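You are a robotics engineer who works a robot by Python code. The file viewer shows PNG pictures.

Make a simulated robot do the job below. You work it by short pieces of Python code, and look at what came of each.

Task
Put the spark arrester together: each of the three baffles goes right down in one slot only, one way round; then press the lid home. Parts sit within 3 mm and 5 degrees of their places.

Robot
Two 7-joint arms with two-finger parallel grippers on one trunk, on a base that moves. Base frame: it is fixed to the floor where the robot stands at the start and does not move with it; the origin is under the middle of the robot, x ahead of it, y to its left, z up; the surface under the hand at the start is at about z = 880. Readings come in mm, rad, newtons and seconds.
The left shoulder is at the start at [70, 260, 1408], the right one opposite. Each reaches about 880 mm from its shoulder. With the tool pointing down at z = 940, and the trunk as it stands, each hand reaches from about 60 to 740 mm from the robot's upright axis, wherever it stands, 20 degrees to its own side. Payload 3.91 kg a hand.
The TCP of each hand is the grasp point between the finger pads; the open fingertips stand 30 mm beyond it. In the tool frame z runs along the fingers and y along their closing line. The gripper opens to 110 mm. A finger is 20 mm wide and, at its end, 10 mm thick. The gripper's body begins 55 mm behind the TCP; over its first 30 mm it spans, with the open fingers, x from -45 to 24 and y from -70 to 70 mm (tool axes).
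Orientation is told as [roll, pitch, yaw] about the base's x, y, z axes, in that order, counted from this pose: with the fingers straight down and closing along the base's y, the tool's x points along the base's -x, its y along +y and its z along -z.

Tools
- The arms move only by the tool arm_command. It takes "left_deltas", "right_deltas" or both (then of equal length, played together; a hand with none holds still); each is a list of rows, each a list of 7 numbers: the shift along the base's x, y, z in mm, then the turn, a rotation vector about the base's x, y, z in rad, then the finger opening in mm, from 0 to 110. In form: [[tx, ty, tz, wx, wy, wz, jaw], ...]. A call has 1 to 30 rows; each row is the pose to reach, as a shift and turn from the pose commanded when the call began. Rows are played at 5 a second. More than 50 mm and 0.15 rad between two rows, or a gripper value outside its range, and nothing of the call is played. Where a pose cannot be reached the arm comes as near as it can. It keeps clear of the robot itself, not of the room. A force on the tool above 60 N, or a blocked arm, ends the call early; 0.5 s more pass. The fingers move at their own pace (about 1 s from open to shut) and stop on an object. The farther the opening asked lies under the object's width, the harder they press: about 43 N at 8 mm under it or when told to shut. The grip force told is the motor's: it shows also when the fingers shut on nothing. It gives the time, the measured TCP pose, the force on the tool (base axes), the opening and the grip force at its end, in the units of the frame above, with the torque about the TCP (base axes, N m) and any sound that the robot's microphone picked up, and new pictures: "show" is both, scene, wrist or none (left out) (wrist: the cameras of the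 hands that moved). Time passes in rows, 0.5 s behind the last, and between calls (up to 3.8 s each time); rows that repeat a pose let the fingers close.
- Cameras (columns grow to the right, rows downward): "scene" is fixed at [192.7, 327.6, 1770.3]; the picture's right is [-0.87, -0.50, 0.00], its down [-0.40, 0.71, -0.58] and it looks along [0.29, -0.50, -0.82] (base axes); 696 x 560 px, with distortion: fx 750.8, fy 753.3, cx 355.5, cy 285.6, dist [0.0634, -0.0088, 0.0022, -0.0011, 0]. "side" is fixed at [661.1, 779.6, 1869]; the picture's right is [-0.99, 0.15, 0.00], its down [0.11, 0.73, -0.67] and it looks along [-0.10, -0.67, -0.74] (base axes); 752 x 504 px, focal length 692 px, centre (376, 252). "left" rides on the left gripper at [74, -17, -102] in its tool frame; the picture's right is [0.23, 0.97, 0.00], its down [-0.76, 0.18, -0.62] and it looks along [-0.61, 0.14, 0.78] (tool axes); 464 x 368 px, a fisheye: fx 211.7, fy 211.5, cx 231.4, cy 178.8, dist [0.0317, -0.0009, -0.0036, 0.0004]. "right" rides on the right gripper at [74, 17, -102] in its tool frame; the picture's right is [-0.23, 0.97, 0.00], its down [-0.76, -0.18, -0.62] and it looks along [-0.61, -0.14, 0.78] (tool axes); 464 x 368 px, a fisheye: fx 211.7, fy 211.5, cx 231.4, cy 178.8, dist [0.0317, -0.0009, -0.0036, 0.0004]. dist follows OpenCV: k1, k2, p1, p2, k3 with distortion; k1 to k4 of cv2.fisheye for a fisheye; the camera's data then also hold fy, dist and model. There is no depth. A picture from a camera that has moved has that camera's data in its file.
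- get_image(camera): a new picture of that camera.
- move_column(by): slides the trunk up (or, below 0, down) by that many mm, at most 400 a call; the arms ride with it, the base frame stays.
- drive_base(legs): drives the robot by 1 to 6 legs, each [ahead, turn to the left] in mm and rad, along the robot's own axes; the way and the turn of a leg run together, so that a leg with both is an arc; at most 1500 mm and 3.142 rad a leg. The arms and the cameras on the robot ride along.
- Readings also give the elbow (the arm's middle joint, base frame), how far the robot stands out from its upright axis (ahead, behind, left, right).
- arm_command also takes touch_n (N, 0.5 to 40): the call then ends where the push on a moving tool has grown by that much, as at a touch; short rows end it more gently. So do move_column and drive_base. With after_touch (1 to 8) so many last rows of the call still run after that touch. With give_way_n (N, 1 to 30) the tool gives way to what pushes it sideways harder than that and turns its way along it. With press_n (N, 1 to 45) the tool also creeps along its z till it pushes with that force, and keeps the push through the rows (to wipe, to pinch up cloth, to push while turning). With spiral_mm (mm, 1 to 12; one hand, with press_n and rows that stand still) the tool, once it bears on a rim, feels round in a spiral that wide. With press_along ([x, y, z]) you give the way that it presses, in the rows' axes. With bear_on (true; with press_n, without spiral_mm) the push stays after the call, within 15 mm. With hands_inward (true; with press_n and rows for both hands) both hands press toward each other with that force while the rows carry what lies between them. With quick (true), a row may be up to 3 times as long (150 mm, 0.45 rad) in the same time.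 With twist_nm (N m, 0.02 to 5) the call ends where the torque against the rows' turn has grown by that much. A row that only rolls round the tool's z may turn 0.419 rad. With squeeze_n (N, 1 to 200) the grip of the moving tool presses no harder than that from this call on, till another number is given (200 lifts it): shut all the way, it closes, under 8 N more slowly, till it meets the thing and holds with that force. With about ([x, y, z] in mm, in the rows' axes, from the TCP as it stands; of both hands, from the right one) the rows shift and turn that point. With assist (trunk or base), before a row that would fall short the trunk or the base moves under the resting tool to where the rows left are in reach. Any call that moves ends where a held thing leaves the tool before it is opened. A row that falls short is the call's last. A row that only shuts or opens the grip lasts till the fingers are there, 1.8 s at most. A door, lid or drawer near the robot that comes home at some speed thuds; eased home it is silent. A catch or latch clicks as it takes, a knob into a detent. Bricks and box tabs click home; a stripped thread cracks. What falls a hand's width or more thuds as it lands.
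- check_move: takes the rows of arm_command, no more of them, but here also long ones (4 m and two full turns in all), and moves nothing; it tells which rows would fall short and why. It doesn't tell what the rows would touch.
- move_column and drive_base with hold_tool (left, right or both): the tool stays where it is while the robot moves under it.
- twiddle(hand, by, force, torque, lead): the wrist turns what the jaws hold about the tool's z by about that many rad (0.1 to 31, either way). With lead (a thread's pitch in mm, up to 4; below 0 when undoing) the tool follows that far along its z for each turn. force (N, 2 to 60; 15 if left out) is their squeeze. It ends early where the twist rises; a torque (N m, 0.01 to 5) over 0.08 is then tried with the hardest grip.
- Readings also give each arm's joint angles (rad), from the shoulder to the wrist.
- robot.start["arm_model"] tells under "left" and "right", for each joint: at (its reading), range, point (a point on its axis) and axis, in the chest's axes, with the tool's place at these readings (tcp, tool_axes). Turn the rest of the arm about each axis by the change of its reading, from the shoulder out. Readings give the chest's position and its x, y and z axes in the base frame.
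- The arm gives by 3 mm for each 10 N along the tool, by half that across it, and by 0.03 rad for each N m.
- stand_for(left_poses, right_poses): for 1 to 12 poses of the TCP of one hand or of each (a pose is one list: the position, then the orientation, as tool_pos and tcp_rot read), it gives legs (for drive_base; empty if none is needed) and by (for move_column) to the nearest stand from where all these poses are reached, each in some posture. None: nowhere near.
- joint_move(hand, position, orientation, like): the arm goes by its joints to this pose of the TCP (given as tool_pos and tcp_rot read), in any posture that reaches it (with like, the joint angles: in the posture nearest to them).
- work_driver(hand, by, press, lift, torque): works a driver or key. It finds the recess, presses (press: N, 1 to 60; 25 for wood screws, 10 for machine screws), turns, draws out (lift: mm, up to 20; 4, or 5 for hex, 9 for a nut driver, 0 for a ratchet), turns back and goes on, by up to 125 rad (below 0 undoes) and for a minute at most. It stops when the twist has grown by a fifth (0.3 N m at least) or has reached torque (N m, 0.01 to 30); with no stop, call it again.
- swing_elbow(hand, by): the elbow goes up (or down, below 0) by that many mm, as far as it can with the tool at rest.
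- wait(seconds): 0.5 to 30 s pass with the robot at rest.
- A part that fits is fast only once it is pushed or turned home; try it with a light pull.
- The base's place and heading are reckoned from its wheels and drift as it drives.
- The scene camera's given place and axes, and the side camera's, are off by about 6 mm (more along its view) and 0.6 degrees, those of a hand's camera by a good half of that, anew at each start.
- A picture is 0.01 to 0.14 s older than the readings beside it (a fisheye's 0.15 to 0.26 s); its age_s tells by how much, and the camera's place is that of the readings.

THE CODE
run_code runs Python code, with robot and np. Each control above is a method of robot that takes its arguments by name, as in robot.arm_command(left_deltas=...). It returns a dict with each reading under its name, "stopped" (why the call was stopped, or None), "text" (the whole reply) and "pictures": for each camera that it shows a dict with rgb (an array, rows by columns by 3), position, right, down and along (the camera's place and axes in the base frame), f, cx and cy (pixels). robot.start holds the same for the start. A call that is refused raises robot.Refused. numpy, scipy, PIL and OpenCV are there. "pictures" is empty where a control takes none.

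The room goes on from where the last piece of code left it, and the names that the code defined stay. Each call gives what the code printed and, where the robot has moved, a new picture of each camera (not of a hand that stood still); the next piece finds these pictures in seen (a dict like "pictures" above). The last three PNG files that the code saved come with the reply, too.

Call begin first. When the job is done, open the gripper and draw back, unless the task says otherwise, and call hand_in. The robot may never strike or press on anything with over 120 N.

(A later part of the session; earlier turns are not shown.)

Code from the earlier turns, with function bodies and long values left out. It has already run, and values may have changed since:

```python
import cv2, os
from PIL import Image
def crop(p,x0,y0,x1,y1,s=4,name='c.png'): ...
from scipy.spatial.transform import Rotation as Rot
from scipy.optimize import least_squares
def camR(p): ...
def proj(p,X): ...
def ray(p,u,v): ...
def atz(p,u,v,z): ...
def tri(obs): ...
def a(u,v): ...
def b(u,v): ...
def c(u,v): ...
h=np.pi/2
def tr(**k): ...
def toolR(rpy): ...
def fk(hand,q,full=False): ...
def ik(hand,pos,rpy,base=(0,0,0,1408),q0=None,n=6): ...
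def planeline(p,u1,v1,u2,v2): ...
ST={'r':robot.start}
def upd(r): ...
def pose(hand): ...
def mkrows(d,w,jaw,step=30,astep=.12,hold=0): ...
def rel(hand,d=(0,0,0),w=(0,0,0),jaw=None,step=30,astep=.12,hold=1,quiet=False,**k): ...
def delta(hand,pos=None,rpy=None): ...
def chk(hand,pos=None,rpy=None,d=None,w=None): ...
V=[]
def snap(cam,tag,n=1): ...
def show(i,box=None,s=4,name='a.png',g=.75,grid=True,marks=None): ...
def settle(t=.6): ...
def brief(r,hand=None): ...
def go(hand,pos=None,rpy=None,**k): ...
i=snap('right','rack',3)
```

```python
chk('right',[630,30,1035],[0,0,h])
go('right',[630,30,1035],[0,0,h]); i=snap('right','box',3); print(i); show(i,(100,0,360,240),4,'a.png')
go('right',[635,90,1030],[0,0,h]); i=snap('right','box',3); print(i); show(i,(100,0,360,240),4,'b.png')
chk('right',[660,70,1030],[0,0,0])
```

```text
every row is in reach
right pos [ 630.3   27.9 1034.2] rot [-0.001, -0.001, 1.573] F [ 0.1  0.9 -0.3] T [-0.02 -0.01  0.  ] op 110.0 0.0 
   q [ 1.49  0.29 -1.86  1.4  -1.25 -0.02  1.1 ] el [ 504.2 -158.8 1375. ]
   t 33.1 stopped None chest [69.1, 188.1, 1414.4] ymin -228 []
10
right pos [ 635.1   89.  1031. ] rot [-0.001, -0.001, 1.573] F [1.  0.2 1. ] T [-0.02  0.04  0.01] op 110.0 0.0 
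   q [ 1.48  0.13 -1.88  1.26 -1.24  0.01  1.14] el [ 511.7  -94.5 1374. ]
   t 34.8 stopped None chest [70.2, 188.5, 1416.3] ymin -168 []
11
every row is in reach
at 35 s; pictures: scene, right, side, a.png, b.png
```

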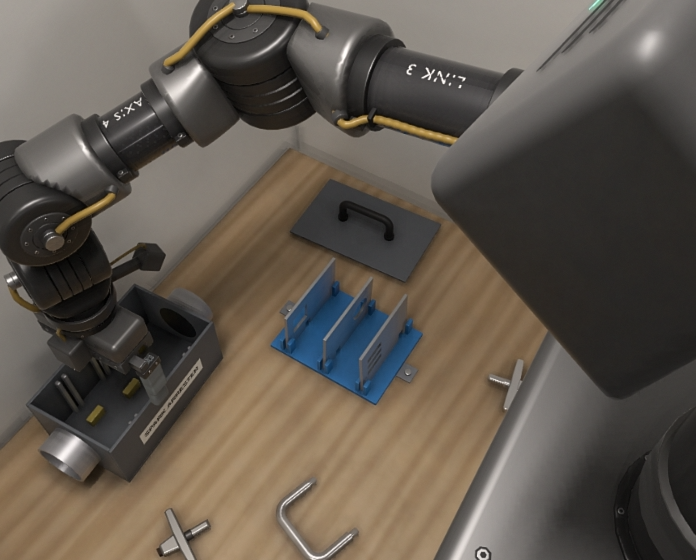

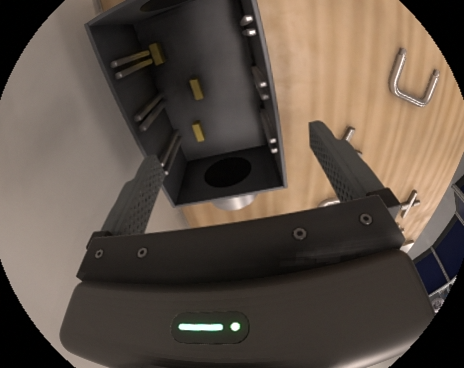

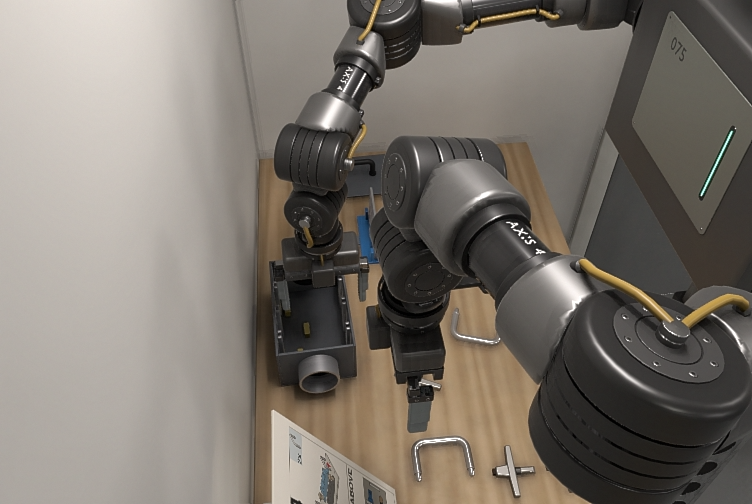

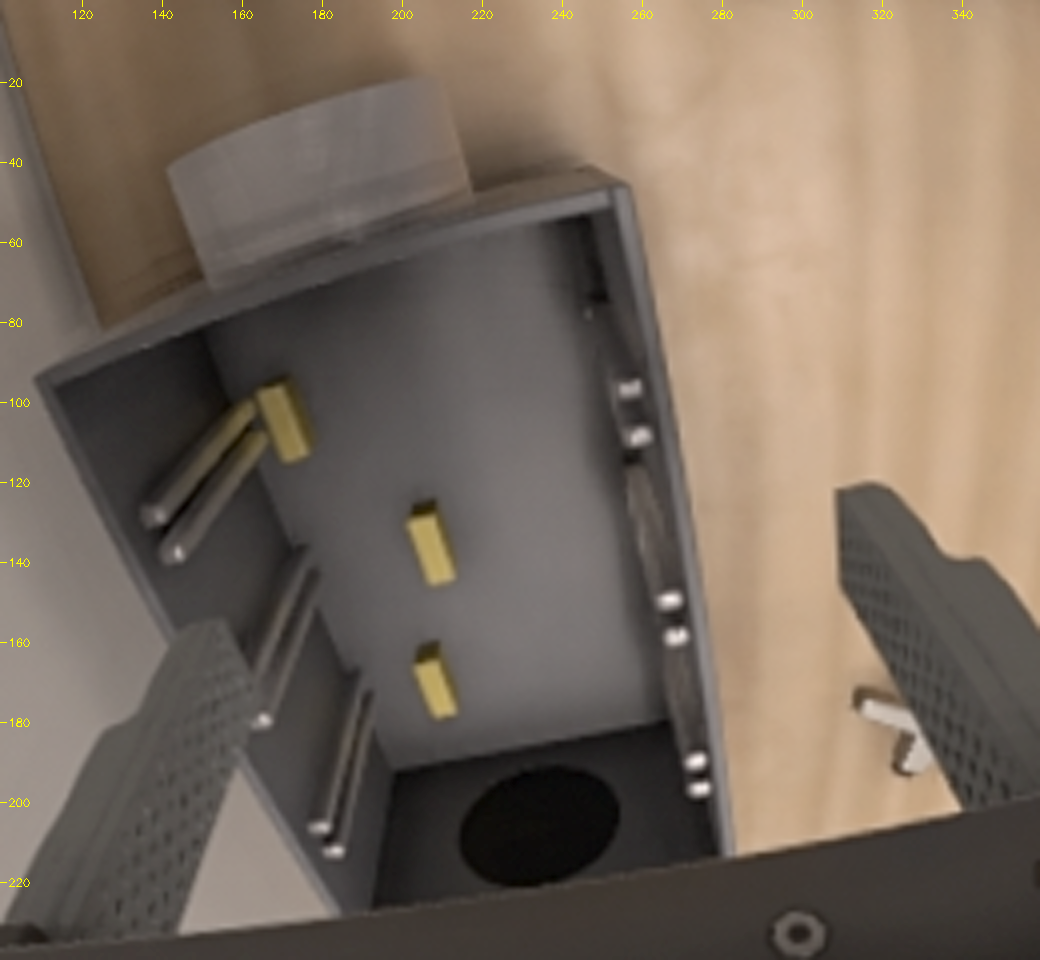

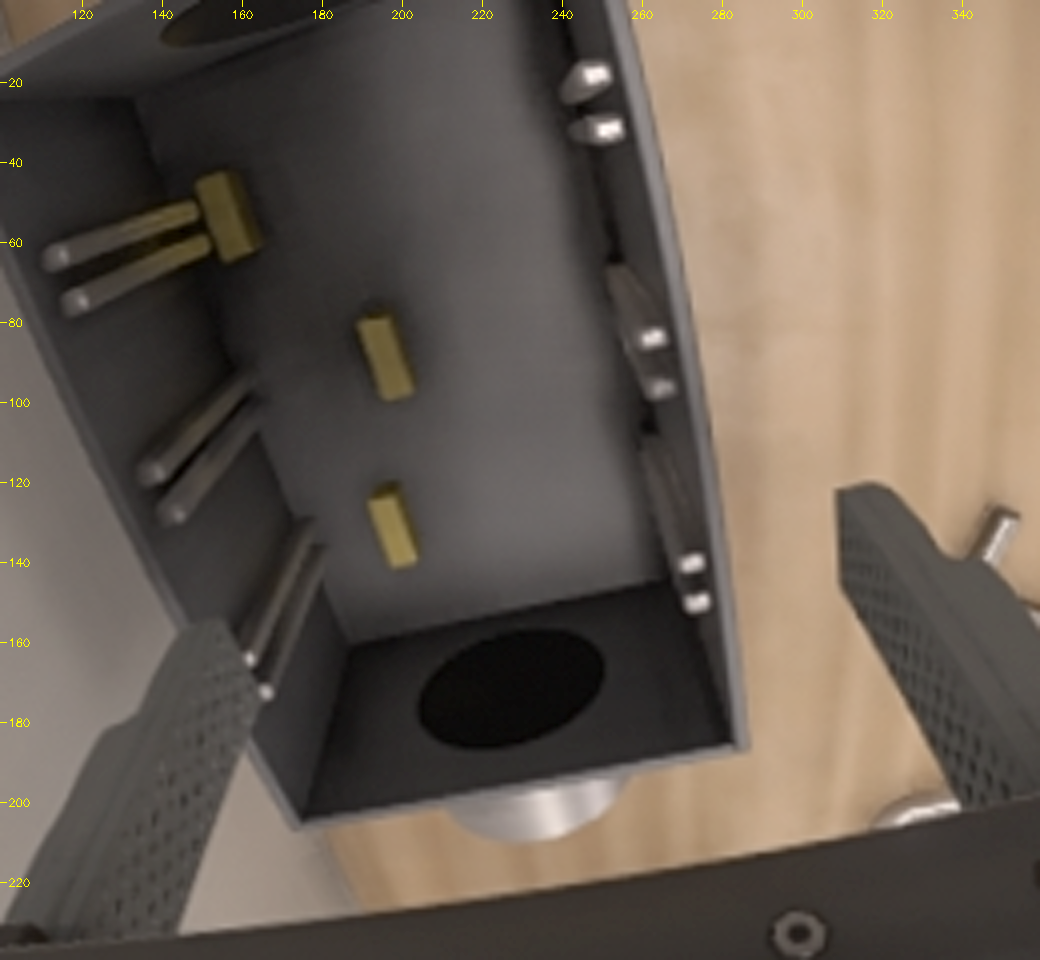

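```python
go('right',[660,70,1030],[0,0,0]); i=snap('right','box',3); print(i); show(i,(100,0,380,240),4,'a.png')
go('right',[630,20,1030],[0,0,0]); i=snap('right','box',3); print(i); show(i,(120,0,400,240),4,'b.png')
go('right',[630,120,1030],[0,0,0]); i=snap('right','box',3); print(i); show(i,(80,0,360,240),4,'c.png')
```

```text
right pos [ 659.8   69.7 1029. ] rot [-0.001, 0.003, -0.01] F [-0.5  0.1  0. ] T [0.   0.02 0.  ] op 110.0 0.0 
   q [ 1.47  0.13 -1.85  1.13 -1.26  0.03  2.59] el [ 511.3  -95.9 1366.9]
   t 38.4 stopped None chest [70.1, 188.0, 1413.6] ymin -171 []
12
right pos [ 628.7   19.9 1030.4] rot [0.0, 0.005, 0.001] F [0.  0.4 1.3] T [0.01 0.02 0.01] op 110.0 0.1 
   q [ 1.47  0.3  -1.84  1.38 -1.26 -0.04  2.64] el [ 500.5 -162.7 1366. ]
   t 39.8 stopped None chest [69.9, 187.8, 1417.0] ymin -234 []
13
right pos [ 630.2  121.5 1028.9] rot [0.003, -0.004, 0.001] F [-0.2  0.3 -0.1] T [ 0.01 -0.01 -0.01] op 110.0 0.1 
   q [ 1.45  0.06 -1.83  1.21 -1.27 -0.02  2.72] el [ 512.1  -69.9 1366.4]
   t 41.7 stopped None chest [69.6, 188.0, 1415.8] ymin -140 []
14
at 42 s; pictures: scene, right, side, a.png, b.png, c.png
```

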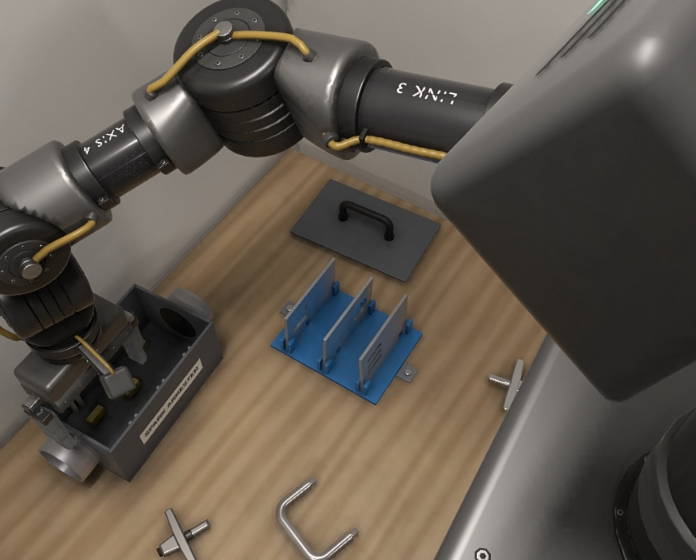

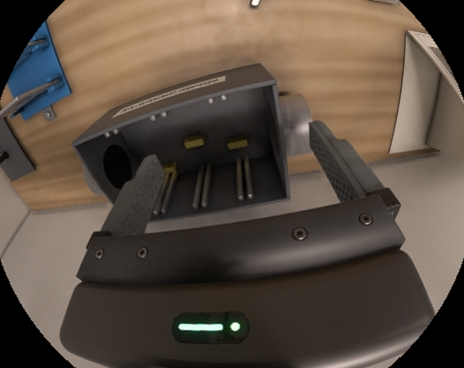

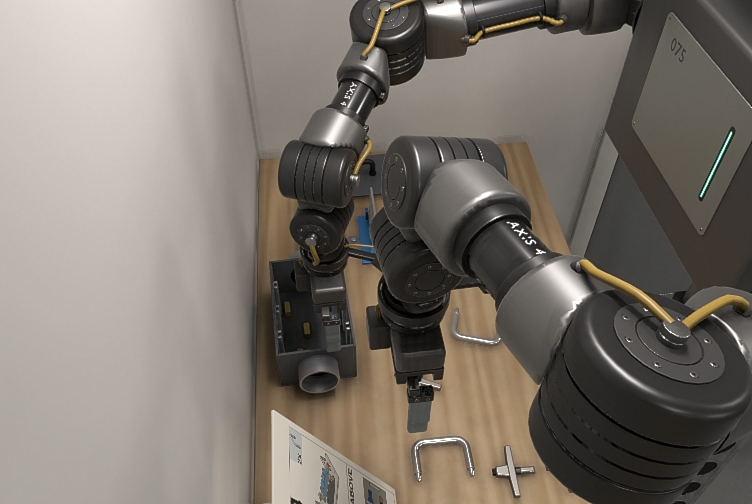

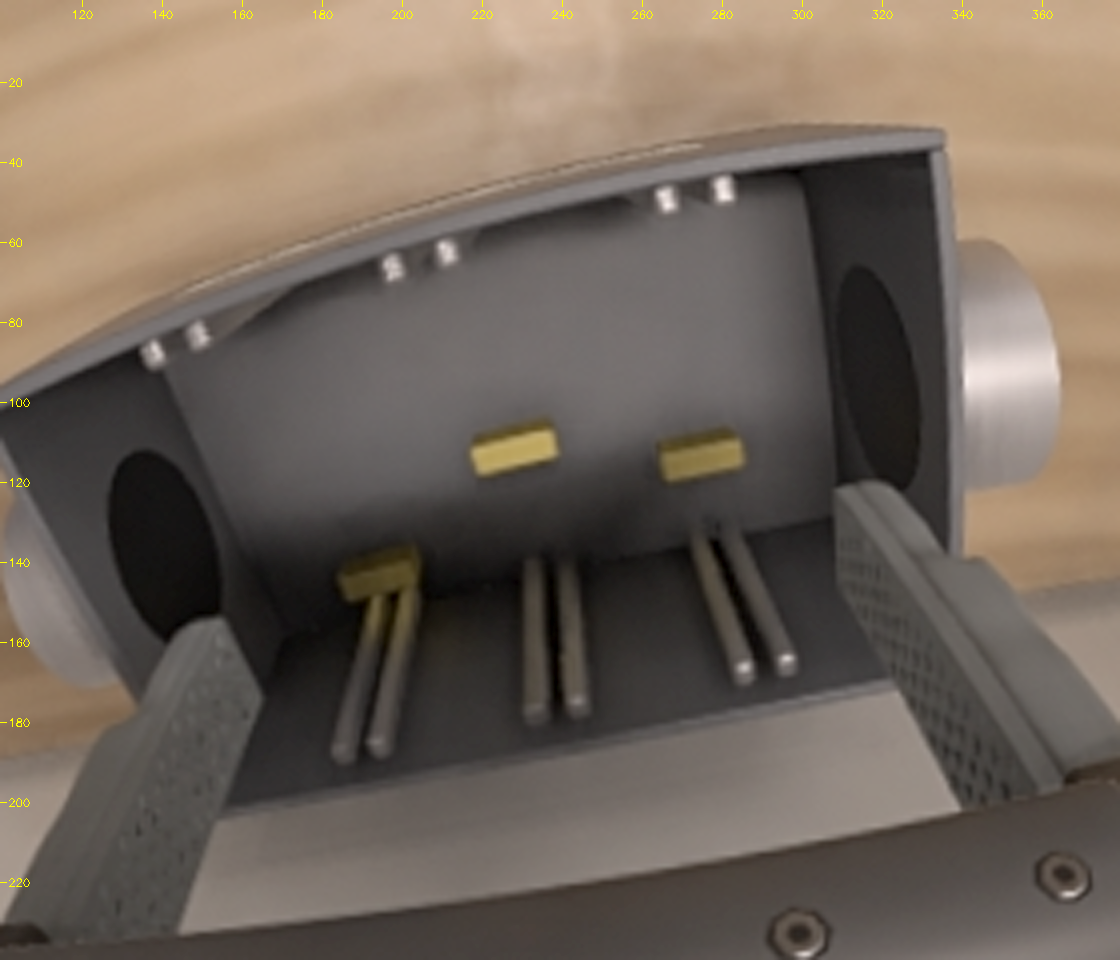

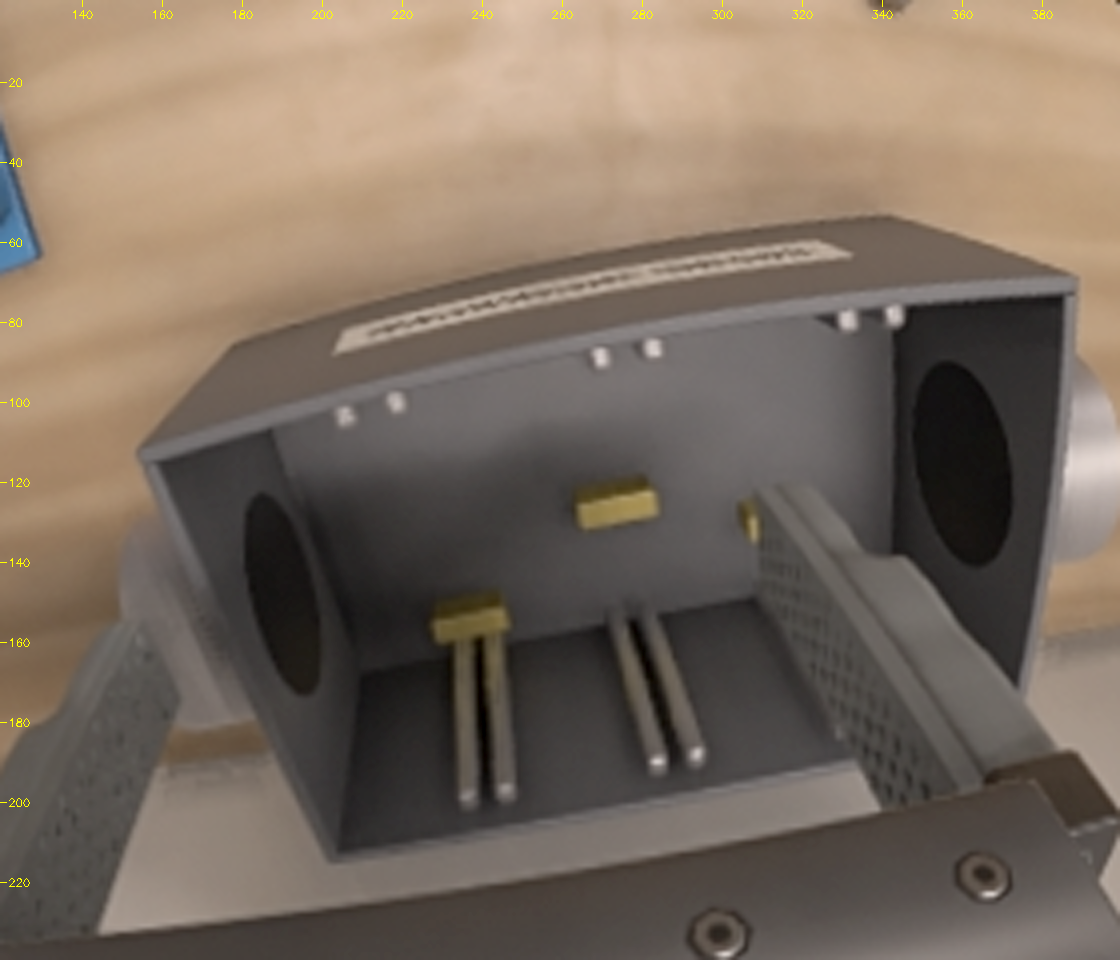

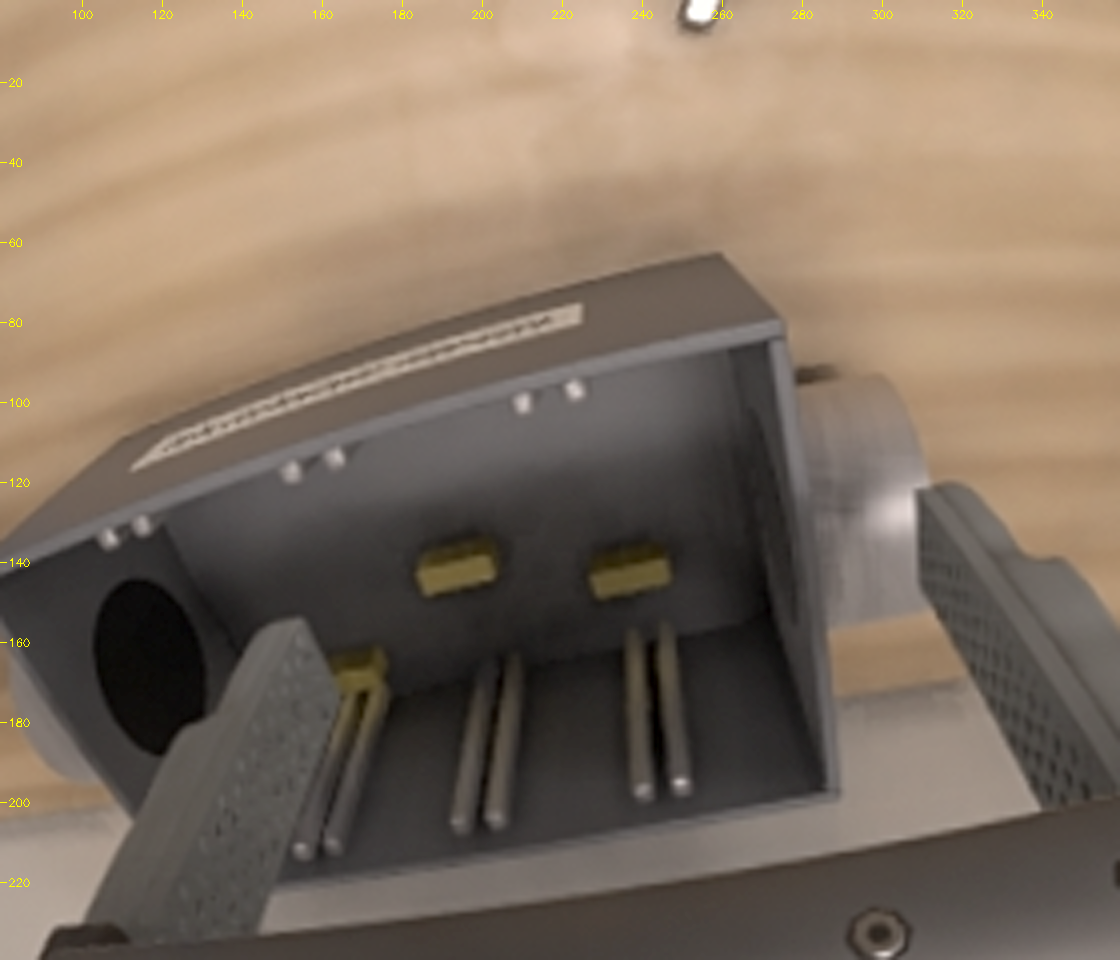

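```python
OBS={}
def addobs(i,org,s,d):
    for k,(u,v) in d.items(): OBS[(i,k)]=(org[0]+(u+.5)/s-.5,org[1]+(v+.5)/s-.5)
addobs(2,(100,20),4,dict(Np=(253,406),Nm=(391,757),Mp=(481,358),Mm=(567,739),Fp=(757,316),Fm=(770,708),R_np=(241,311),R_fp=(779,208),R_fm=(797,553),Bf=(826,393)))
addobs(5,(100,20),4,dict(Fp=(378,619),Fm=(862,581),Mp=(424,786),Mm=(830,755),R_fp=(384,381),R_fm=(802,348),Bf=(589,320)))
addobs(6,(100,0),4,dict(Fp=(307,497),Fm=(870,414),Mp=(385,721),Mm=(859,657),Np=(439,864),Nm=(846,811),R_fp=(329,300),R_fm=(785,226),Bf=(543,210)))
addobs(7,(100,0),4,dict(Fp=(207,194),Fm=(851,82),Mp=(297,480),Mm=(866,390),Np=(366,685),R_fp=(263,80)))
addobs(8,(100,0),4,dict(Fm=(227,345),Fp=(383,782),Mp=(614,749),Nm=(812,235),Np=(821,717),R_fm=(219,281),R_nm=(818,171),Bf=(247,487)))
addobs(9,(100,0),4,dict(Fm=(565,291),Fp=(638,758),Mm=(878,254),Mp=(867,723),R_fm=(445,241),R_fp=(530,622),Bf=(452,455),R_nm=(1027,184)))
addobs(10,(100,0),4,dict(Cnm=(628,185),Cfm=(36,379),K1=(283,425),K2=(431,550),K3=(436,688),n1a=(629,388),n1b=(637,436),n2a=(669,600),n2b=(677,636),n3a=(695,762),n3b=(699,789),f1a=(153,517),f1b=(175,552),f2b=(262,718),f3a=(320,827),f3b=(333,849)))
addobs(11,(100,0),4,dict(Cnp=(749,748),Cfp=(297,829),K1=(220,218),K2=(385,359),K3=(393,533),n1a=(595,75),n1b=(609,129),n2a=(652,338),n2b=(660,387),n3a=(691,563),n3b=(696,602),f1a=(57,256),f1b=(76,301),f2a=(151,471),f2b=(172,512),f3b=(265,690)))
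addobs(12,(100,0),4,dict(Cnp=(945,137),K1=(381,580),K2=(515,453),K3=(703,459),n1a=(153,353),n1b=(199,335),n2a=(393,268),n2b=(447,252),n3a=(667,199),n3b=(724,189),f1a=(344,752),f1b=(379,745),f2a=(537,713),f2b=(577,706),f3a=(742,671),f3b=(786,660)))
addobs(13,(120,0),4,dict(Cnm=(137,454),Cnp=(1077,280),Cfm=(332,861),K1=(472,622),K2=(618,509),n1a=(345,415),n1b=(396,402),n2a=(600,357),n2b=(653,348),n3a=(848,320),n3b=(894,315),f1a=(469,798),f1b=(505,792),f2a=(657,762),f2b=(696,755)))
addobs(14,(80,0),4,dict(Cnp=(783,322),Cfp=(838,796),K2=(457,575),K3=(631,577),n1a=(109,537),n1b=(142,524),n2a=(291,471),n2b=(335,457),n3a=(523,402),n3b=(574,389),f1a=(304,849),f1b=(333,844),f2a=(461,825),f2b=(496,818),f3a=(643,790),f3b=(681,783)))
def corr(p,m,dv=None):
    # m: offset in camera axes (3) and rotation (3)
    q=dict(p); C=camR(p).T; U,_,Wt=np.linalg.svd(C); C=U@Wt
    pos=np.array(p['position'])+C@m[:3]; C=C@Rot.from_rotvec(m[3:6]).as_matrix()
    if dv is not None: pos=pos+dv[:3]; C=Rot.from_rotvec(dv[3:]).as_matrix()@C
    q['position']=pos; q['right'],q['down'],q['along']=C.T; return q
def bundle(sp=.4,sr=.002):
    names=sorted({k for _,k in OBS if sum(1 for (_,kk) in OBS if kk==k)>1}); views=sorted({i for i,_ in OBS})
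    X0=np.array([tri([(V[i],*uv) for (i,kk),uv in OBS.items() if kk==k])[0] for k in names])
    byv={i:([names.index(k) for (j,k) in OBS if j==i and k in names],np.array([uv for (j,k),uv in OBS.items() if j==i and k in names])) for i in views}
    nv=len(views)
    def f(x):
        m=x[:6]; dv=x[6:6+6*nv].reshape(-1,6); X=x[6+6*nv:].reshape(-1,3); res=[m[:3]/4,m[3:]/.008,(dv[:,:3]/sp).ravel(),(dv[:,3:]/sr).ravel()]
        for a_,i in enumerate(views):
            res.append(((proj(corr(V[i],m,dv[a_]),X[byv[i][0]])-byv[i][1])/.35).ravel())
        return np.concatenate(res)
    r=least_squares(f,np.r_[np.zeros(6+6*nv),X0.ravel()],x_scale='jac')
    x=r.x; cov=np.linalg.inv(r.jac.T@r.jac)
    print('mount',x[:3],x[3:6]*1000,'sd',np.sqrt(np.diag(cov))[:6]*[1,1,1,1e3,1e3,1e3],'px rms',np.sqrt(np.mean(r.fun[6+6*nv:]**2))*.35)
    DV=dict(zip(views,x[6:6+6*nv].reshape(-1,6)))
    for i in views: print(i,DV[i]*[1,1,1,1e3,1e3,1e3])
    return x[:6],dict(zip(names,x[6+6*nv:].reshape(-1,3))),DV
MR,PT,DV=bundle()
for k,v in PT.items(): print(k,v)
```

```text
mount [ 0.23 -0.99 -1.04] [-1.24  0.22 -3.02] sd [0.44 2.5  3.14 1.74 2.52 2.98] px rms 0.3769155171752306
2 [-1.13  0.03  0.02 -1.97  2.7  -3.87]
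5 [-0.59 -1.32 -0.05  5.46  2.03 21.95]
6 [ 2.2   0.09  0.38 -1.34 -8.34 -6.05]
7 [-0.36 -0.03 -0.17 -2.3   1.57 -5.66]
8 [-0.07  0.08  0.01 -0.75  1.34 -1.28]
9 [-0.04  1.15 -0.18  0.55  1.53 -4.37]
10 [-0.35 -0.35  0.22 -1.25  1.42 -0.43]
11 [0.47 0.47 0.01 2.46 0.77 0.32]
12 [ 0.3  -0.31  0.15 -0.54 -1.32  0.18]
13 [ 0.15  0.41 -0.32  0.64 -2.22  1.11]
14 [-0.57 -0.22 -0.06 -0.88  1.83 -1.76]
Bf [ 559.73 -146.94  885.5 ]
Cfm [720.26 -33.21 975.99]
Cfp [716.77 163.84 975.49]
Cnm [596.06 -35.54 977.34]
Cnp [593.61 163.07 974.62]
Fm [ 516.08 -202.99  969.07]
Fp [521.71 -86.76 967.18]
K1 [699.91  12.98 900.24]
K2 [668.29  64.37 901.74]
K3 [682.29 117.13 901.09]
Mm [ 456.28 -199.97  968.99]
Mp [461.2  -83.86 967.09]
Nm [ 402.69 -198.26  966.77]
Np [407.46 -81.68 966.49]
R_fm [ 544.07 -210.22  887.28]
R_fp [550.53 -82.19 883.19]
R_nm [ 375.69 -203.31  888.74]
f1a [713.04   7.7  966.81]
f1b [712.45  17.97 967.  ]
f2a [712.72  59.63 966.01]
f2b [711.77  70.24 966.7 ]
f3a [711.16 112.21 966.39]
f3b [710.99 123.07 965.78]
n1a [602.51   5.85 967.74]
n1b [602.38  16.53 967.55]
n2a [601.72  58.09 967.36]
n2b [601.59  68.74 967.14]
n3a [600.9  110.66 967.01]
n3b [600.8  121.39 966.82]
at 42 s; pictures: none, as the robot has not moved
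```

```python
def bundle(loose=(2,5,6),sp=.4,sr=.002,lev=None):
    names=sorted({k for _,k in OBS if sum(1 for (_,kk) in OBS if kk==k)>1}); views=sorted({i for i,_ in OBS})
    X0=np.array([tri([(V[i],*uv) for (i,kk),uv in OBS.items() if kk==k])[0] for k in names])
    byv={i:([names.index(k) for (j,k) in OBS if j==i and k in names],np.array([uv for (j,k),uv in OBS.items() if j==i and k in names])) for i in views}
    nv=len(views); wv=np.array([8. if i in loose else 1 for i in views])[:,None]
    groups=[[names.index(k) for k in names if k[0] in g and k!='Bf'] for g in ('NMF','R','C','K','nf')]
    def f(x):
        m=x[:6]; dv=x[6:6+6*nv].reshape(-1,6); X=x[6+6*nv:].reshape(-1,3); res=[m[:3]/4,m[3:]/.008,(dv[:,:3]/sp/wv).ravel(),(dv[:,3:]/sr/wv).ravel()]
        for a_,i in enumerate(views):
            res.append(((proj(corr(V[i],m,dv[a_]),X[byv[i][0]])-byv[i][1])/.35).ravel())
        for g in groups: res.append((X[g,2]-X[g,2].mean())/.3)
        return np.concatenate(res)
    r=least_squares(f,np.r_[np.zeros(6+6*nv),X0.ravel()],x_scale='jac')
    x=r.x; cov=np.linalg.inv(r.jac.T@r.jac)
    print('mount',x[:3],x[3:6]*1000,'sd',np.sqrt(np.diag(cov))[:6]*[1,1,1,1e3,1e3,1e3],'px rms',np.sqrt(np.mean(r.fun[6+6*nv:]**2))*.35)
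    DV=dict(zip(views,x[6:6+6*nv].reshape(-1,6)))
    for i in views: print(i,DV[i]*[1,1,1,1e3,1e3,1e3])
    return x[:6],dict(zip(names,x[6+6*nv:].reshape(-1,3))),DV
MR,PT,DV=bundle()
for k,v in PT.items(): print(k,v)
def cv(i): return corr(V[i],MR,DV.get(i))
def onplane(p,u,v,o,n):
    d=ray(p,u,v); c_=np.array(p['position']); return c_+d*((o-c_)@n)/(d@n)
def notch(i,org,b,pts):
    A,B=PT[b+'p'],PT[b+'m']; e=(A-B); e[2]=0; L=np.linalg.norm(e); e/=L; n=np.array([e[1],-e[0],0]); o=(A+B)/2
    for u,v in pts:
        X=onplane(cv(i),org[0]+(u+.5)/4-.5,org[1]+(v+.5)/4-.5,o+2*n,n); print(b,'L',round(L,1),'along +y',round((X-o)@e,1),'z',round(X[2],1))
notch(5,(100,20),'F',[(545,460),(585,457),(650,422)]); notch(6,(100,0),'M',[(499,561),(535,557),(650,521)]); notch(7,(100,0),'N',[(708,507),(745,504),(600,506)])
ctr=np.mean([PT[k] for k in PT if k[0] in 'nf'],0); ex=np.mean([PT['f'+k]-PT['n'+k] for k in('1a','1b','2a','2b','3a','3b')],0); print(ctr,ex,np.arctan2(ex[1],ex[0]))
ey=PT['f3a']+PT['f3b']+PT['n3a']+PT['n3b']-PT['f1a']-PT['f1b']-PT['n1a']-PT['n1b']; print(ey/4,np.arctan2(-ey[0],ey[1]))
for k in('K1','K2','K3'): print(k,(PT[k]-ctr)@ex/np.linalg.norm(ex))
```

```text
mount [-0.14 -1.16 -1.36] [-5.4   0.56  4.12] sd [0.48 2.51 3.14 1.63 2.94 3.41] px rms 0.21671134638326145
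2 [-1.99 -1.5   0.13  7.17  1.77  2.88]
5 [-1.1   2.03 -0.42 13.1  -3.21 62.33]
6 [ 4.02 -1.4   0.79  8.48 -6.07 -1.51]
7 [-0.03 -0.03  0.03 -0.23  0.28 -1.34]
8 [-0.09 -0.25  0.12 -1.45  0.92 -0.09]
9 [ 0.1   0.29 -0.16  0.29 -0.46 -0.2 ]
10 [-0.45 -0.45  0.21 -0.97  0.27  1.37]
11 [ 0.48  0.4   0.22  2.22 -0.66  1.04]
12 [ 0.27 -0.26  0.18 -0.65 -0.65 -0.45]
13 [ 0.02  0.6  -0.42  1.67 -1.02  0.75]
14 [-0.32 -0.29 -0.19 -0.86  1.45 -2.25]
Bf [ 559.94 -146.42  885.22]
Cfm [719.52 -33.32 976.74]
Cfp [717.17 163.13 976.8 ]
Cnm [595.8  -35.17 976.81]
Cnp [594.17 162.69 976.6 ]
Fm [ 516.39 -203.45  967.94]
Fp [521.79 -86.99 968.05]
K1 [698.87  13.25 902.83]
K2 [668.31  64.58 903.01]
K3 [682.38 116.98 902.96]
Mm [ 456.04 -200.72  968.01]
Mp [461.34 -84.26 968.08]
Nm [ 402.85 -198.15  967.69]
Np [407.96 -81.69 967.89]
R_fm [ 544.58 -210.24  885.18]
R_fp [550.28 -82.17 885.17]
R_nm [ 373.7  -202.49  885.22]
f1a [712.39   7.56 967.9 ]
f1b [711.96  17.78 967.97]
f2a [711.98  59.31 967.82]
f2b [711.52  69.86 967.95]
f3a [711.06 111.66 967.91]
f3b [710.68 122.33 967.76]
n1a [602.37   6.27 967.99]
n1b [602.28  16.96 967.95]
n2a [601.82  58.45 968.02]
n2b [601.73  69.08 967.96]
n3a [601.26 110.86 968.05]
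n3b [601.21 121.52 968.02]
F L 116.6 along +y 17.4 z 897.3
F L 116.6 along +y 5.3 z 897.5
F L 116.6 along +y -16.7 z 876.0
M L 116.6 along +y 32.0 z 897.7
M L 116.6 along +y 20.7 z 898.7
M L 116.6 along +y -16.0 z 885.5
N L 116.6 along +y -33.5 z 906.8
N L 116.6 along +y -44.2 z 908.1
N L 116.6 along +y -2.9 z 895.6
[656.69  64.3  967.94] [109.82   0.89  -0.11] 0.008139123589387724
[ -1.2  104.45  -0.02] 0.011490221291522813
K1 41.83212752285613
K2 11.69543600587127
K3 26.19019517257451
at 42 s; pictures: none, as the robot has not moved
```

```python
from scipy.ndimage import map_coordinates
import matplotlib; matplotlib.use('Agg')
```

```text
Traceback (most recent call last):
  File "code19", line 3, in <module>
    import matplotlib; matplotlib.use('Agg')
    ^^^^^^^^^^^^^^^^^
ModuleNotFoundError: No module named 'matplotlib'
at 42 s; pictures: none, as the robot has not moved
```

```python
from scipy.ndimage import map_coordinates
def rect(p,o,e1,e2,r1,r2,res=.2):
    a_=np.arange(r1[0],r1[1],res); b_=np.arange(r2[0],r2[1],res)
    A,B=np.meshgrid(a_,b_); X=np.array(o)+A[...,None]*np.array(e1)+B[...,None]*np.array(e2)
    uv=proj(p,X.reshape(-1,3)).reshape(A.shape+(2,)).astype(np.float32)
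    return cv2.remap(p['rgb'],uv[...,0],uv[...,1],cv2.INTER_CUBIC),a_,b_
def edges(p,o,e1,e2,r1,r2,k=4):
    im,a_,b_=rect(p,o,e1,e2,r1,r2,.05); pr=im.astype(float).mean(0); g=np.linalg.norm(np.gradient(pr,axis=0),axis=1)*20
    from scipy.ndimage import gaussian_filter1d as gf
    g=np.linalg.norm(gf(pr,5,axis=0,order=1),axis=1)*20
    pk=[j for j in range(1,len(g)-1) if g[j]>g[j-1] and g[j]>=g[j+1]]; pk=sorted(sorted(pk,key=lambda j:-g[j])[:k])
    return [(round(float(a_[j]),2),int(g[j])) for j in pk]
by=.010; BX=np.array([np.cos(by),np.sin(by),0]); BY=np.array([-np.sin(by),np.cos(by),0]); BZ=np.array([0,0,1.]); BC=np.array([656.7,64.3,976.7])
for i in (10,11,12,13,14):
    print(i,'near',edges(cv(i),BC,BX,BY,(-67,-53),(15,38),3),'far',edges(cv(i),BC,BX,BY,(53,67),(-38,-15) if i<12 else (10,30),3))
for i in (10,11,12,13,14):
    print(i,'-y',edges(cv(i),BC,BY,BX,(-105,-90),(-55,-35),3),'+y',edges(cv(i),BC,BY,BX,(90,105),(-55,-35),3))
for b in 'FMN':
    A,B=PT[b+'p'],PT[b+'m']; e=(A-B); e[2]=0; e/=np.linalg.norm(e); n=np.array([e[1],-e[0],0]); o=(A+B)/2
    print(b,o,np.arctan2(-e[0],e[1]))
    for i in (7,8,9):
        print('  ',i,edges(cv(i),o,n,e,(-6,6),(-40,-10),2),edges(cv(i),o,e,n,(-64,-52),(-1,1),1),edges(cv(i),o,e,n,(52,64),(-1,1),1))
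ims=[rect(cv(i),BC,-BY,-BX,(-110,110),(-70,70),.25)[0] for i in (12,11)]
Image.fromarray(np.clip((np.vstack(ims)/255.)**.7*255,0,255).astype(np.uint8)).save('a.png')
```

```text
10 near [(-62.75, 28), (-58.85, 65), (-56.75, 12)] far [(59.3, 9), (63.15, 13), (65.75, 2)]
11 near [(-62.55, 51), (-61.05, 15), (-59.15, 57)] far [(59.05, 14), (60.9, 4), (62.85, 37)]
12 near [(-66.3, 51), (-64.3, 53), (-59.05, 91)] far [(56.1, 1), (58.95, 19), (63.0, 17)]
13 near [(-62.7, 53), (-59.7, 35), (-58.1, 7)] far [(59.35, 31), (62.0, 3), (63.9, 8)]
14 near [(-62.5, 34), (-59.55, 25), (-57.9, 2)] far [(53.45, 0), (59.2, 15), (62.9, 13)]
10 -y [(-103.35, 17), (-98.65, 42), (-95.65, 55)] +y [(100.5, 0), (102.6, 0), (103.4, 0)]
11 -y [] +y [(92.7, 3), (95.9, 59), (99.65, 21)]
12 -y [(-99.3, 18), (-97.45, 10), (-95.45, 48)] +y [(95.5, 94), (97.8, 11), (99.15, 32)]
13 -y [(-99.8, 8), (-98.3, 7), (-96.05, 44)] +y [(96.0, 71), (98.15, 7), (99.55, 25)]
14 -y [(-99.8, 8), (-95.9, 26), (-90.5, 1)] +y [(91.95, 10), (95.85, 67), (98.8, 19)]
F [ 519.09 -145.22  968.  ] -0.04628671919462952
   7 [(-1.95, 148), (1.95, 189)] [(-58.4, 43)] [(58.45, 136)]
   8 [(-1.5, 106), (1.9, 39)] [(-58.1, 51)] [(58.5, 33)]
   9 [(-1.5, 121), (2.1, 172)] [(-58.35, 70)] [(58.4, 61)]
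M [ 458.69 -142.49  968.05] -0.04544588259010875
   7 [(-2.2, 35), (1.75, 20)] [(-58.55, 30)] [(58.2, 42)]
   8 [(-1.2, 74), (2.15, 111)] [(-58.0, 48)] [(58.65, 66)]
   9 [(-1.75, 109), (2.1, 173)] [(-58.3, 135)] [(58.45, 39)]
N [ 405.41 -139.92  967.79] -0.04392454774498996
   7 [(-2.65, 29), (1.6, 42)] [(-57.25, 56)] [(58.75, 36)]
   8 [(-2.4, 35), (2.05, 64)] [(-58.3, 139)] [(58.5, 40)]
   9 [(-2.05, 37), (1.8, 133)] [(-58.3, 121)] [(54.75, 2)]
at 42 s; pictures: a.png
```

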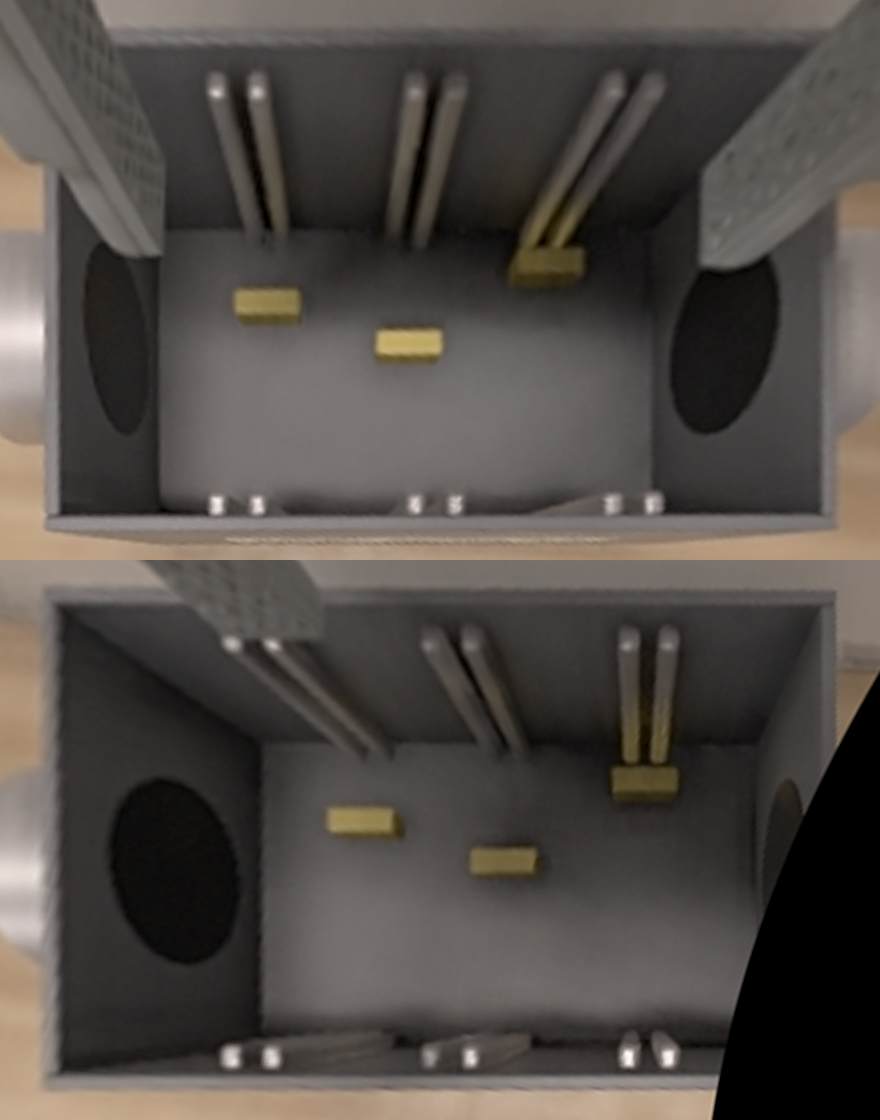

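```python
def servo(hand,pos,rpy,tol=.5,atol=.003,n=3,**k):
    for j in range(n):
        d,w=delta(hand,pos,rpy)
        if j>0 and np.abs(d).max()<tol and np.abs(w).max()<atol: break
        r=rel(hand,d,w,hold=4,quiet=True,**k)
        if r['stopped']: break
    brief(ST['r'],hand); return ST['r']
def bframe(b):
    A,B=PT[b+'p'],PT[b+'m']; e=(A-B); e[2]=0; e/=np.linalg.norm(e); return (A+B)/2,e,np.array([e[1],-e[0],0]),np.arctan2(-e[0],e[1])
oF,eF,nF,yF=bframe('F')
go('right',[570,-40,1040],[0,0,.8],jaw=36,hold=0)
servo('right',[oF[0],oF[1],1015],[0,0,h+yF])
settle(); i=snap('right','aboveF'); p=cv(i)
print(i,edges(p,oF,nF,eF,(-6,6),(-50,-30),2),edges(p,oF,nF,eF,(-6,6),(30,50),2),edges(p,oF,eF,nF,(-64,-52),(-1,1),1),edges(p,oF,eF,nF,(52,64),(-1,1),1))
show(i,(120,0,360,240),4,'a.png',marks=proj(p,[PT[k] for k in ('Fp','Fm','Mp','Mm','R_fm','R_fp','Bf')]))
```

```text
right pos [ 570.2  -41.1 1041.3] rot [-0.003, -0.004, 0.797] F [ 0.1 -1.1  0.5] T [ 0.   -0.02  0.01] op 36.2 0.0 
   q [ 1.53  0.51 -1.95  1.74 -1.18 -0.11  1.98] el [ 478.1 -236.2 1398.2]
   t 43.7 stopped None chest [70.3, 188.0, 1423.5] ymin -307 []
right pos [ 519.4 -144.8 1012.9] rot [0.0, 0.01, 1.526] F [-0.7 -0.8  0.2] T [0. 0. 0.] op 36.2 0.0 
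   q [ 1.52  0.76 -2.09  1.86 -1.05 -0.19  1.09] el [ 425.2 -320.4 1397.1]
   t 48.3 stopped None chest [69.8, 186.6, 1428.3] ymin -395 []
15 [(-1.1, 56), (2.1, 31)] [(-1.05, 106), (2.4, 76)] [(-59.45, 45)] [(57.3, 39)]
at 49 s; pictures: scene, right, side, a.png
```

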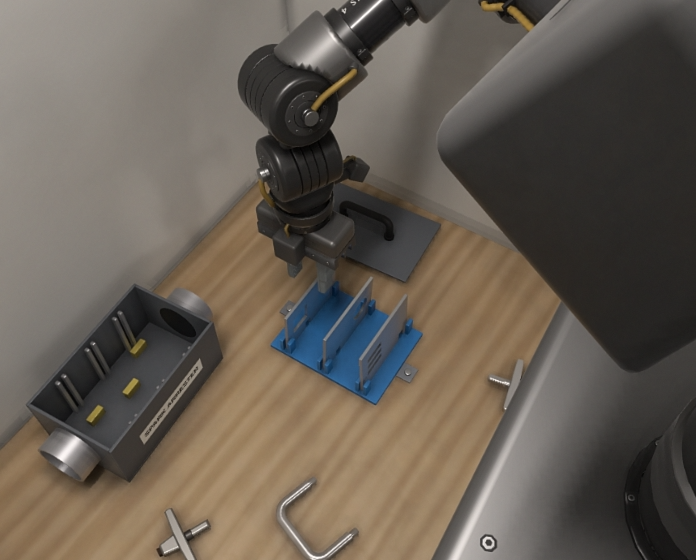

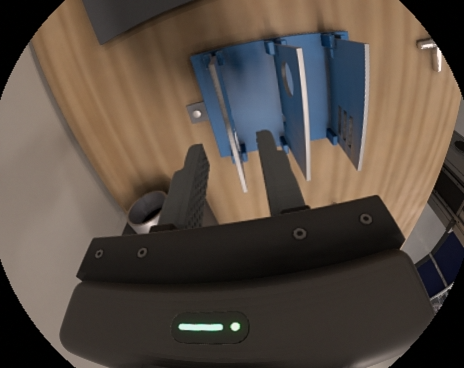

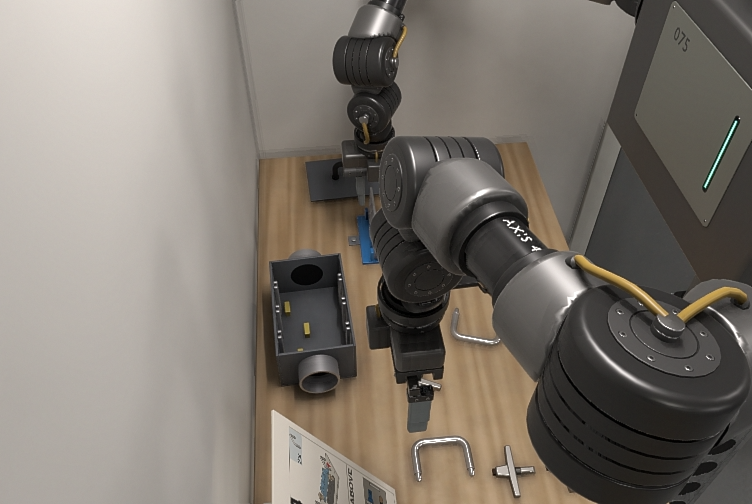

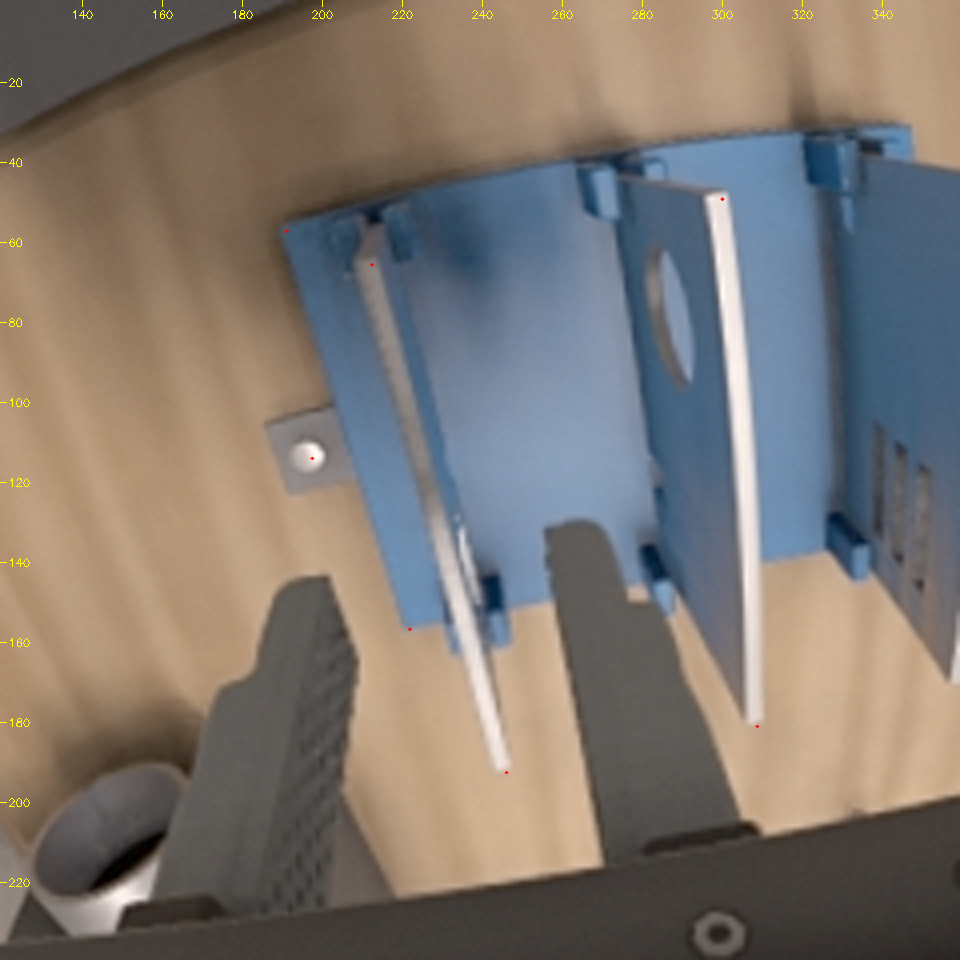

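```python
def pp(r=None,hand='right'):
    r=r or ST['r']; print('t %.1f'%r['t'],np.array(r[hand+'_tool_pos']),list(r[hand+'_tcp_rot']),'F',np.array(r[hand+'_force']),'T',np.array(r[hand+'_ft_torque']),'op',r[hand+'_opening'],'chest',r['chest position'],r['stopped'])
pp(settle(1))
pp(rel('right',hold=3,quiet=True))
pp(rel('right',hold=3,quiet=True))
for k in range(3): pp(rel('right',[0,0,1],hold=3,quiet=True))
for k in range(3): pp(rel('right',[1,0,0],hold=3,quiet=True))
for k in range(3): pp(rel('right',[-1,0,0],hold=3,quiet=True))
for k in range(2): pp(rel('right',w=[0,-.005,0],hold=3,quiet=True))
```

```text
t 49.9 [ 519.4 -145.1 1012.8] [0.0, 0.01, 1.524] F [-0.1 -1.2 -0.3] T [-0.01  0.02  0.02] op 36.2 chest [69.7, 186.5, 1428.3] None
t 50.8 [ 519.4 -145.1 1012.8] [0.0, 0.01, 1.524] F [-0.2  0.3 -0.4] T [ 0.05 -0.02 -0.02] op 36.2 chest [69.7, 186.6, 1428.3] None
t 51.7 [ 519.4 -145.1 1012.8] [0.0, 0.01, 1.524] F [0.2 0.3 0.9] T [ 0.01 -0.02  0.04] op 36.2 chest [69.7, 186.6, 1428.3] None
t 52.6 [ 520.1 -146.5 1014.4] [0.0, 0.01, 1.524] F [0.9 0.4 0. ] T [ 0.   -0.02  0.03] op 36.2 chest [69.7, 186.6, 1428.3] None
t 53.5 [ 518.9 -146.7 1015.5] [0.0, 0.01, 1.526] F [-0.5  0.8  0.7] T [-0.01  0.02 -0.02] op 36.2 chest [69.7, 186.6, 1428.3] None
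t 54.4 [ 519.8 -145.2 1016.4] [0.0, 0.01, 1.524] F [-0.5  0.1 -0.8] T [ 0.02 -0.01 -0.01] op 36.2 chest [69.7, 186.5, 1428.3] None
t 55.3 [ 521.6 -145.5 1015.7] [0.0, 0.01, 1.524] F [-0.3  0.1 -0.3] T [ 0.   -0.02  0.02] op 36.2 chest [69.7, 186.6, 1428.3] None
t 56.2 [ 521.8 -144.3 1017.6] [0.0, 0.01, 1.524] F [-0.2  0.4 -0.1] T [-0.04  0.    0.01] op 36.2 chest [69.7, 186.5, 1428.3] None
t 57.1 [ 523.8 -144.8 1017.1] [0.0, 0.01, 1.524] F [-0.1  0.1  0.1] T [0.03 0.   0.02] op 36.2 chest [69.7, 186.6, 1428.3] None
t 58.0 [ 520.9 -146.3 1016. ] [0.0, 0.01, 1.524] F [ 0.3  0.  -0.1] T [-0.01  0.05  0.01] op 36.2 chest [69.7, 186.6, 1428.3] None
t 58.9 [ 520.3 -145.7 1015.1] [0.0, 0.01, 1.524] F [ 0.8  0.4 -0.1] T [ 0.01  0.03 -0.03] op 36.2 chest [69.7, 186.6, 1428.3] None
t 59.8 [ 519.4 -145.8 1015.2] [0.0, 0.01, 1.524] F [-0.4  0.2 -0.7] T [ 0.05 -0.03 -0.01] op 36.2 chest [69.7, 186.6, 1428.3] None
t 60.7 [ 518.9 -145.2 1017. ] [-0.003, 0.006, 1.524] F [ 0.   0.5 -1. ] T [ 0.   -0.01  0.03] op 36.2 chest [69.8, 186.6, 1428.3] None
t 61.6 [ 518.8 -145.3 1016.9] [-0.003, 0.006, 1.524] F [-0.2 -0.3 -1.2] T [0.01 0.   0.03] op 36.2 chest [69.7, 186.6, 1428.3] None
at 62 s; pictures: scene, right, side
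```

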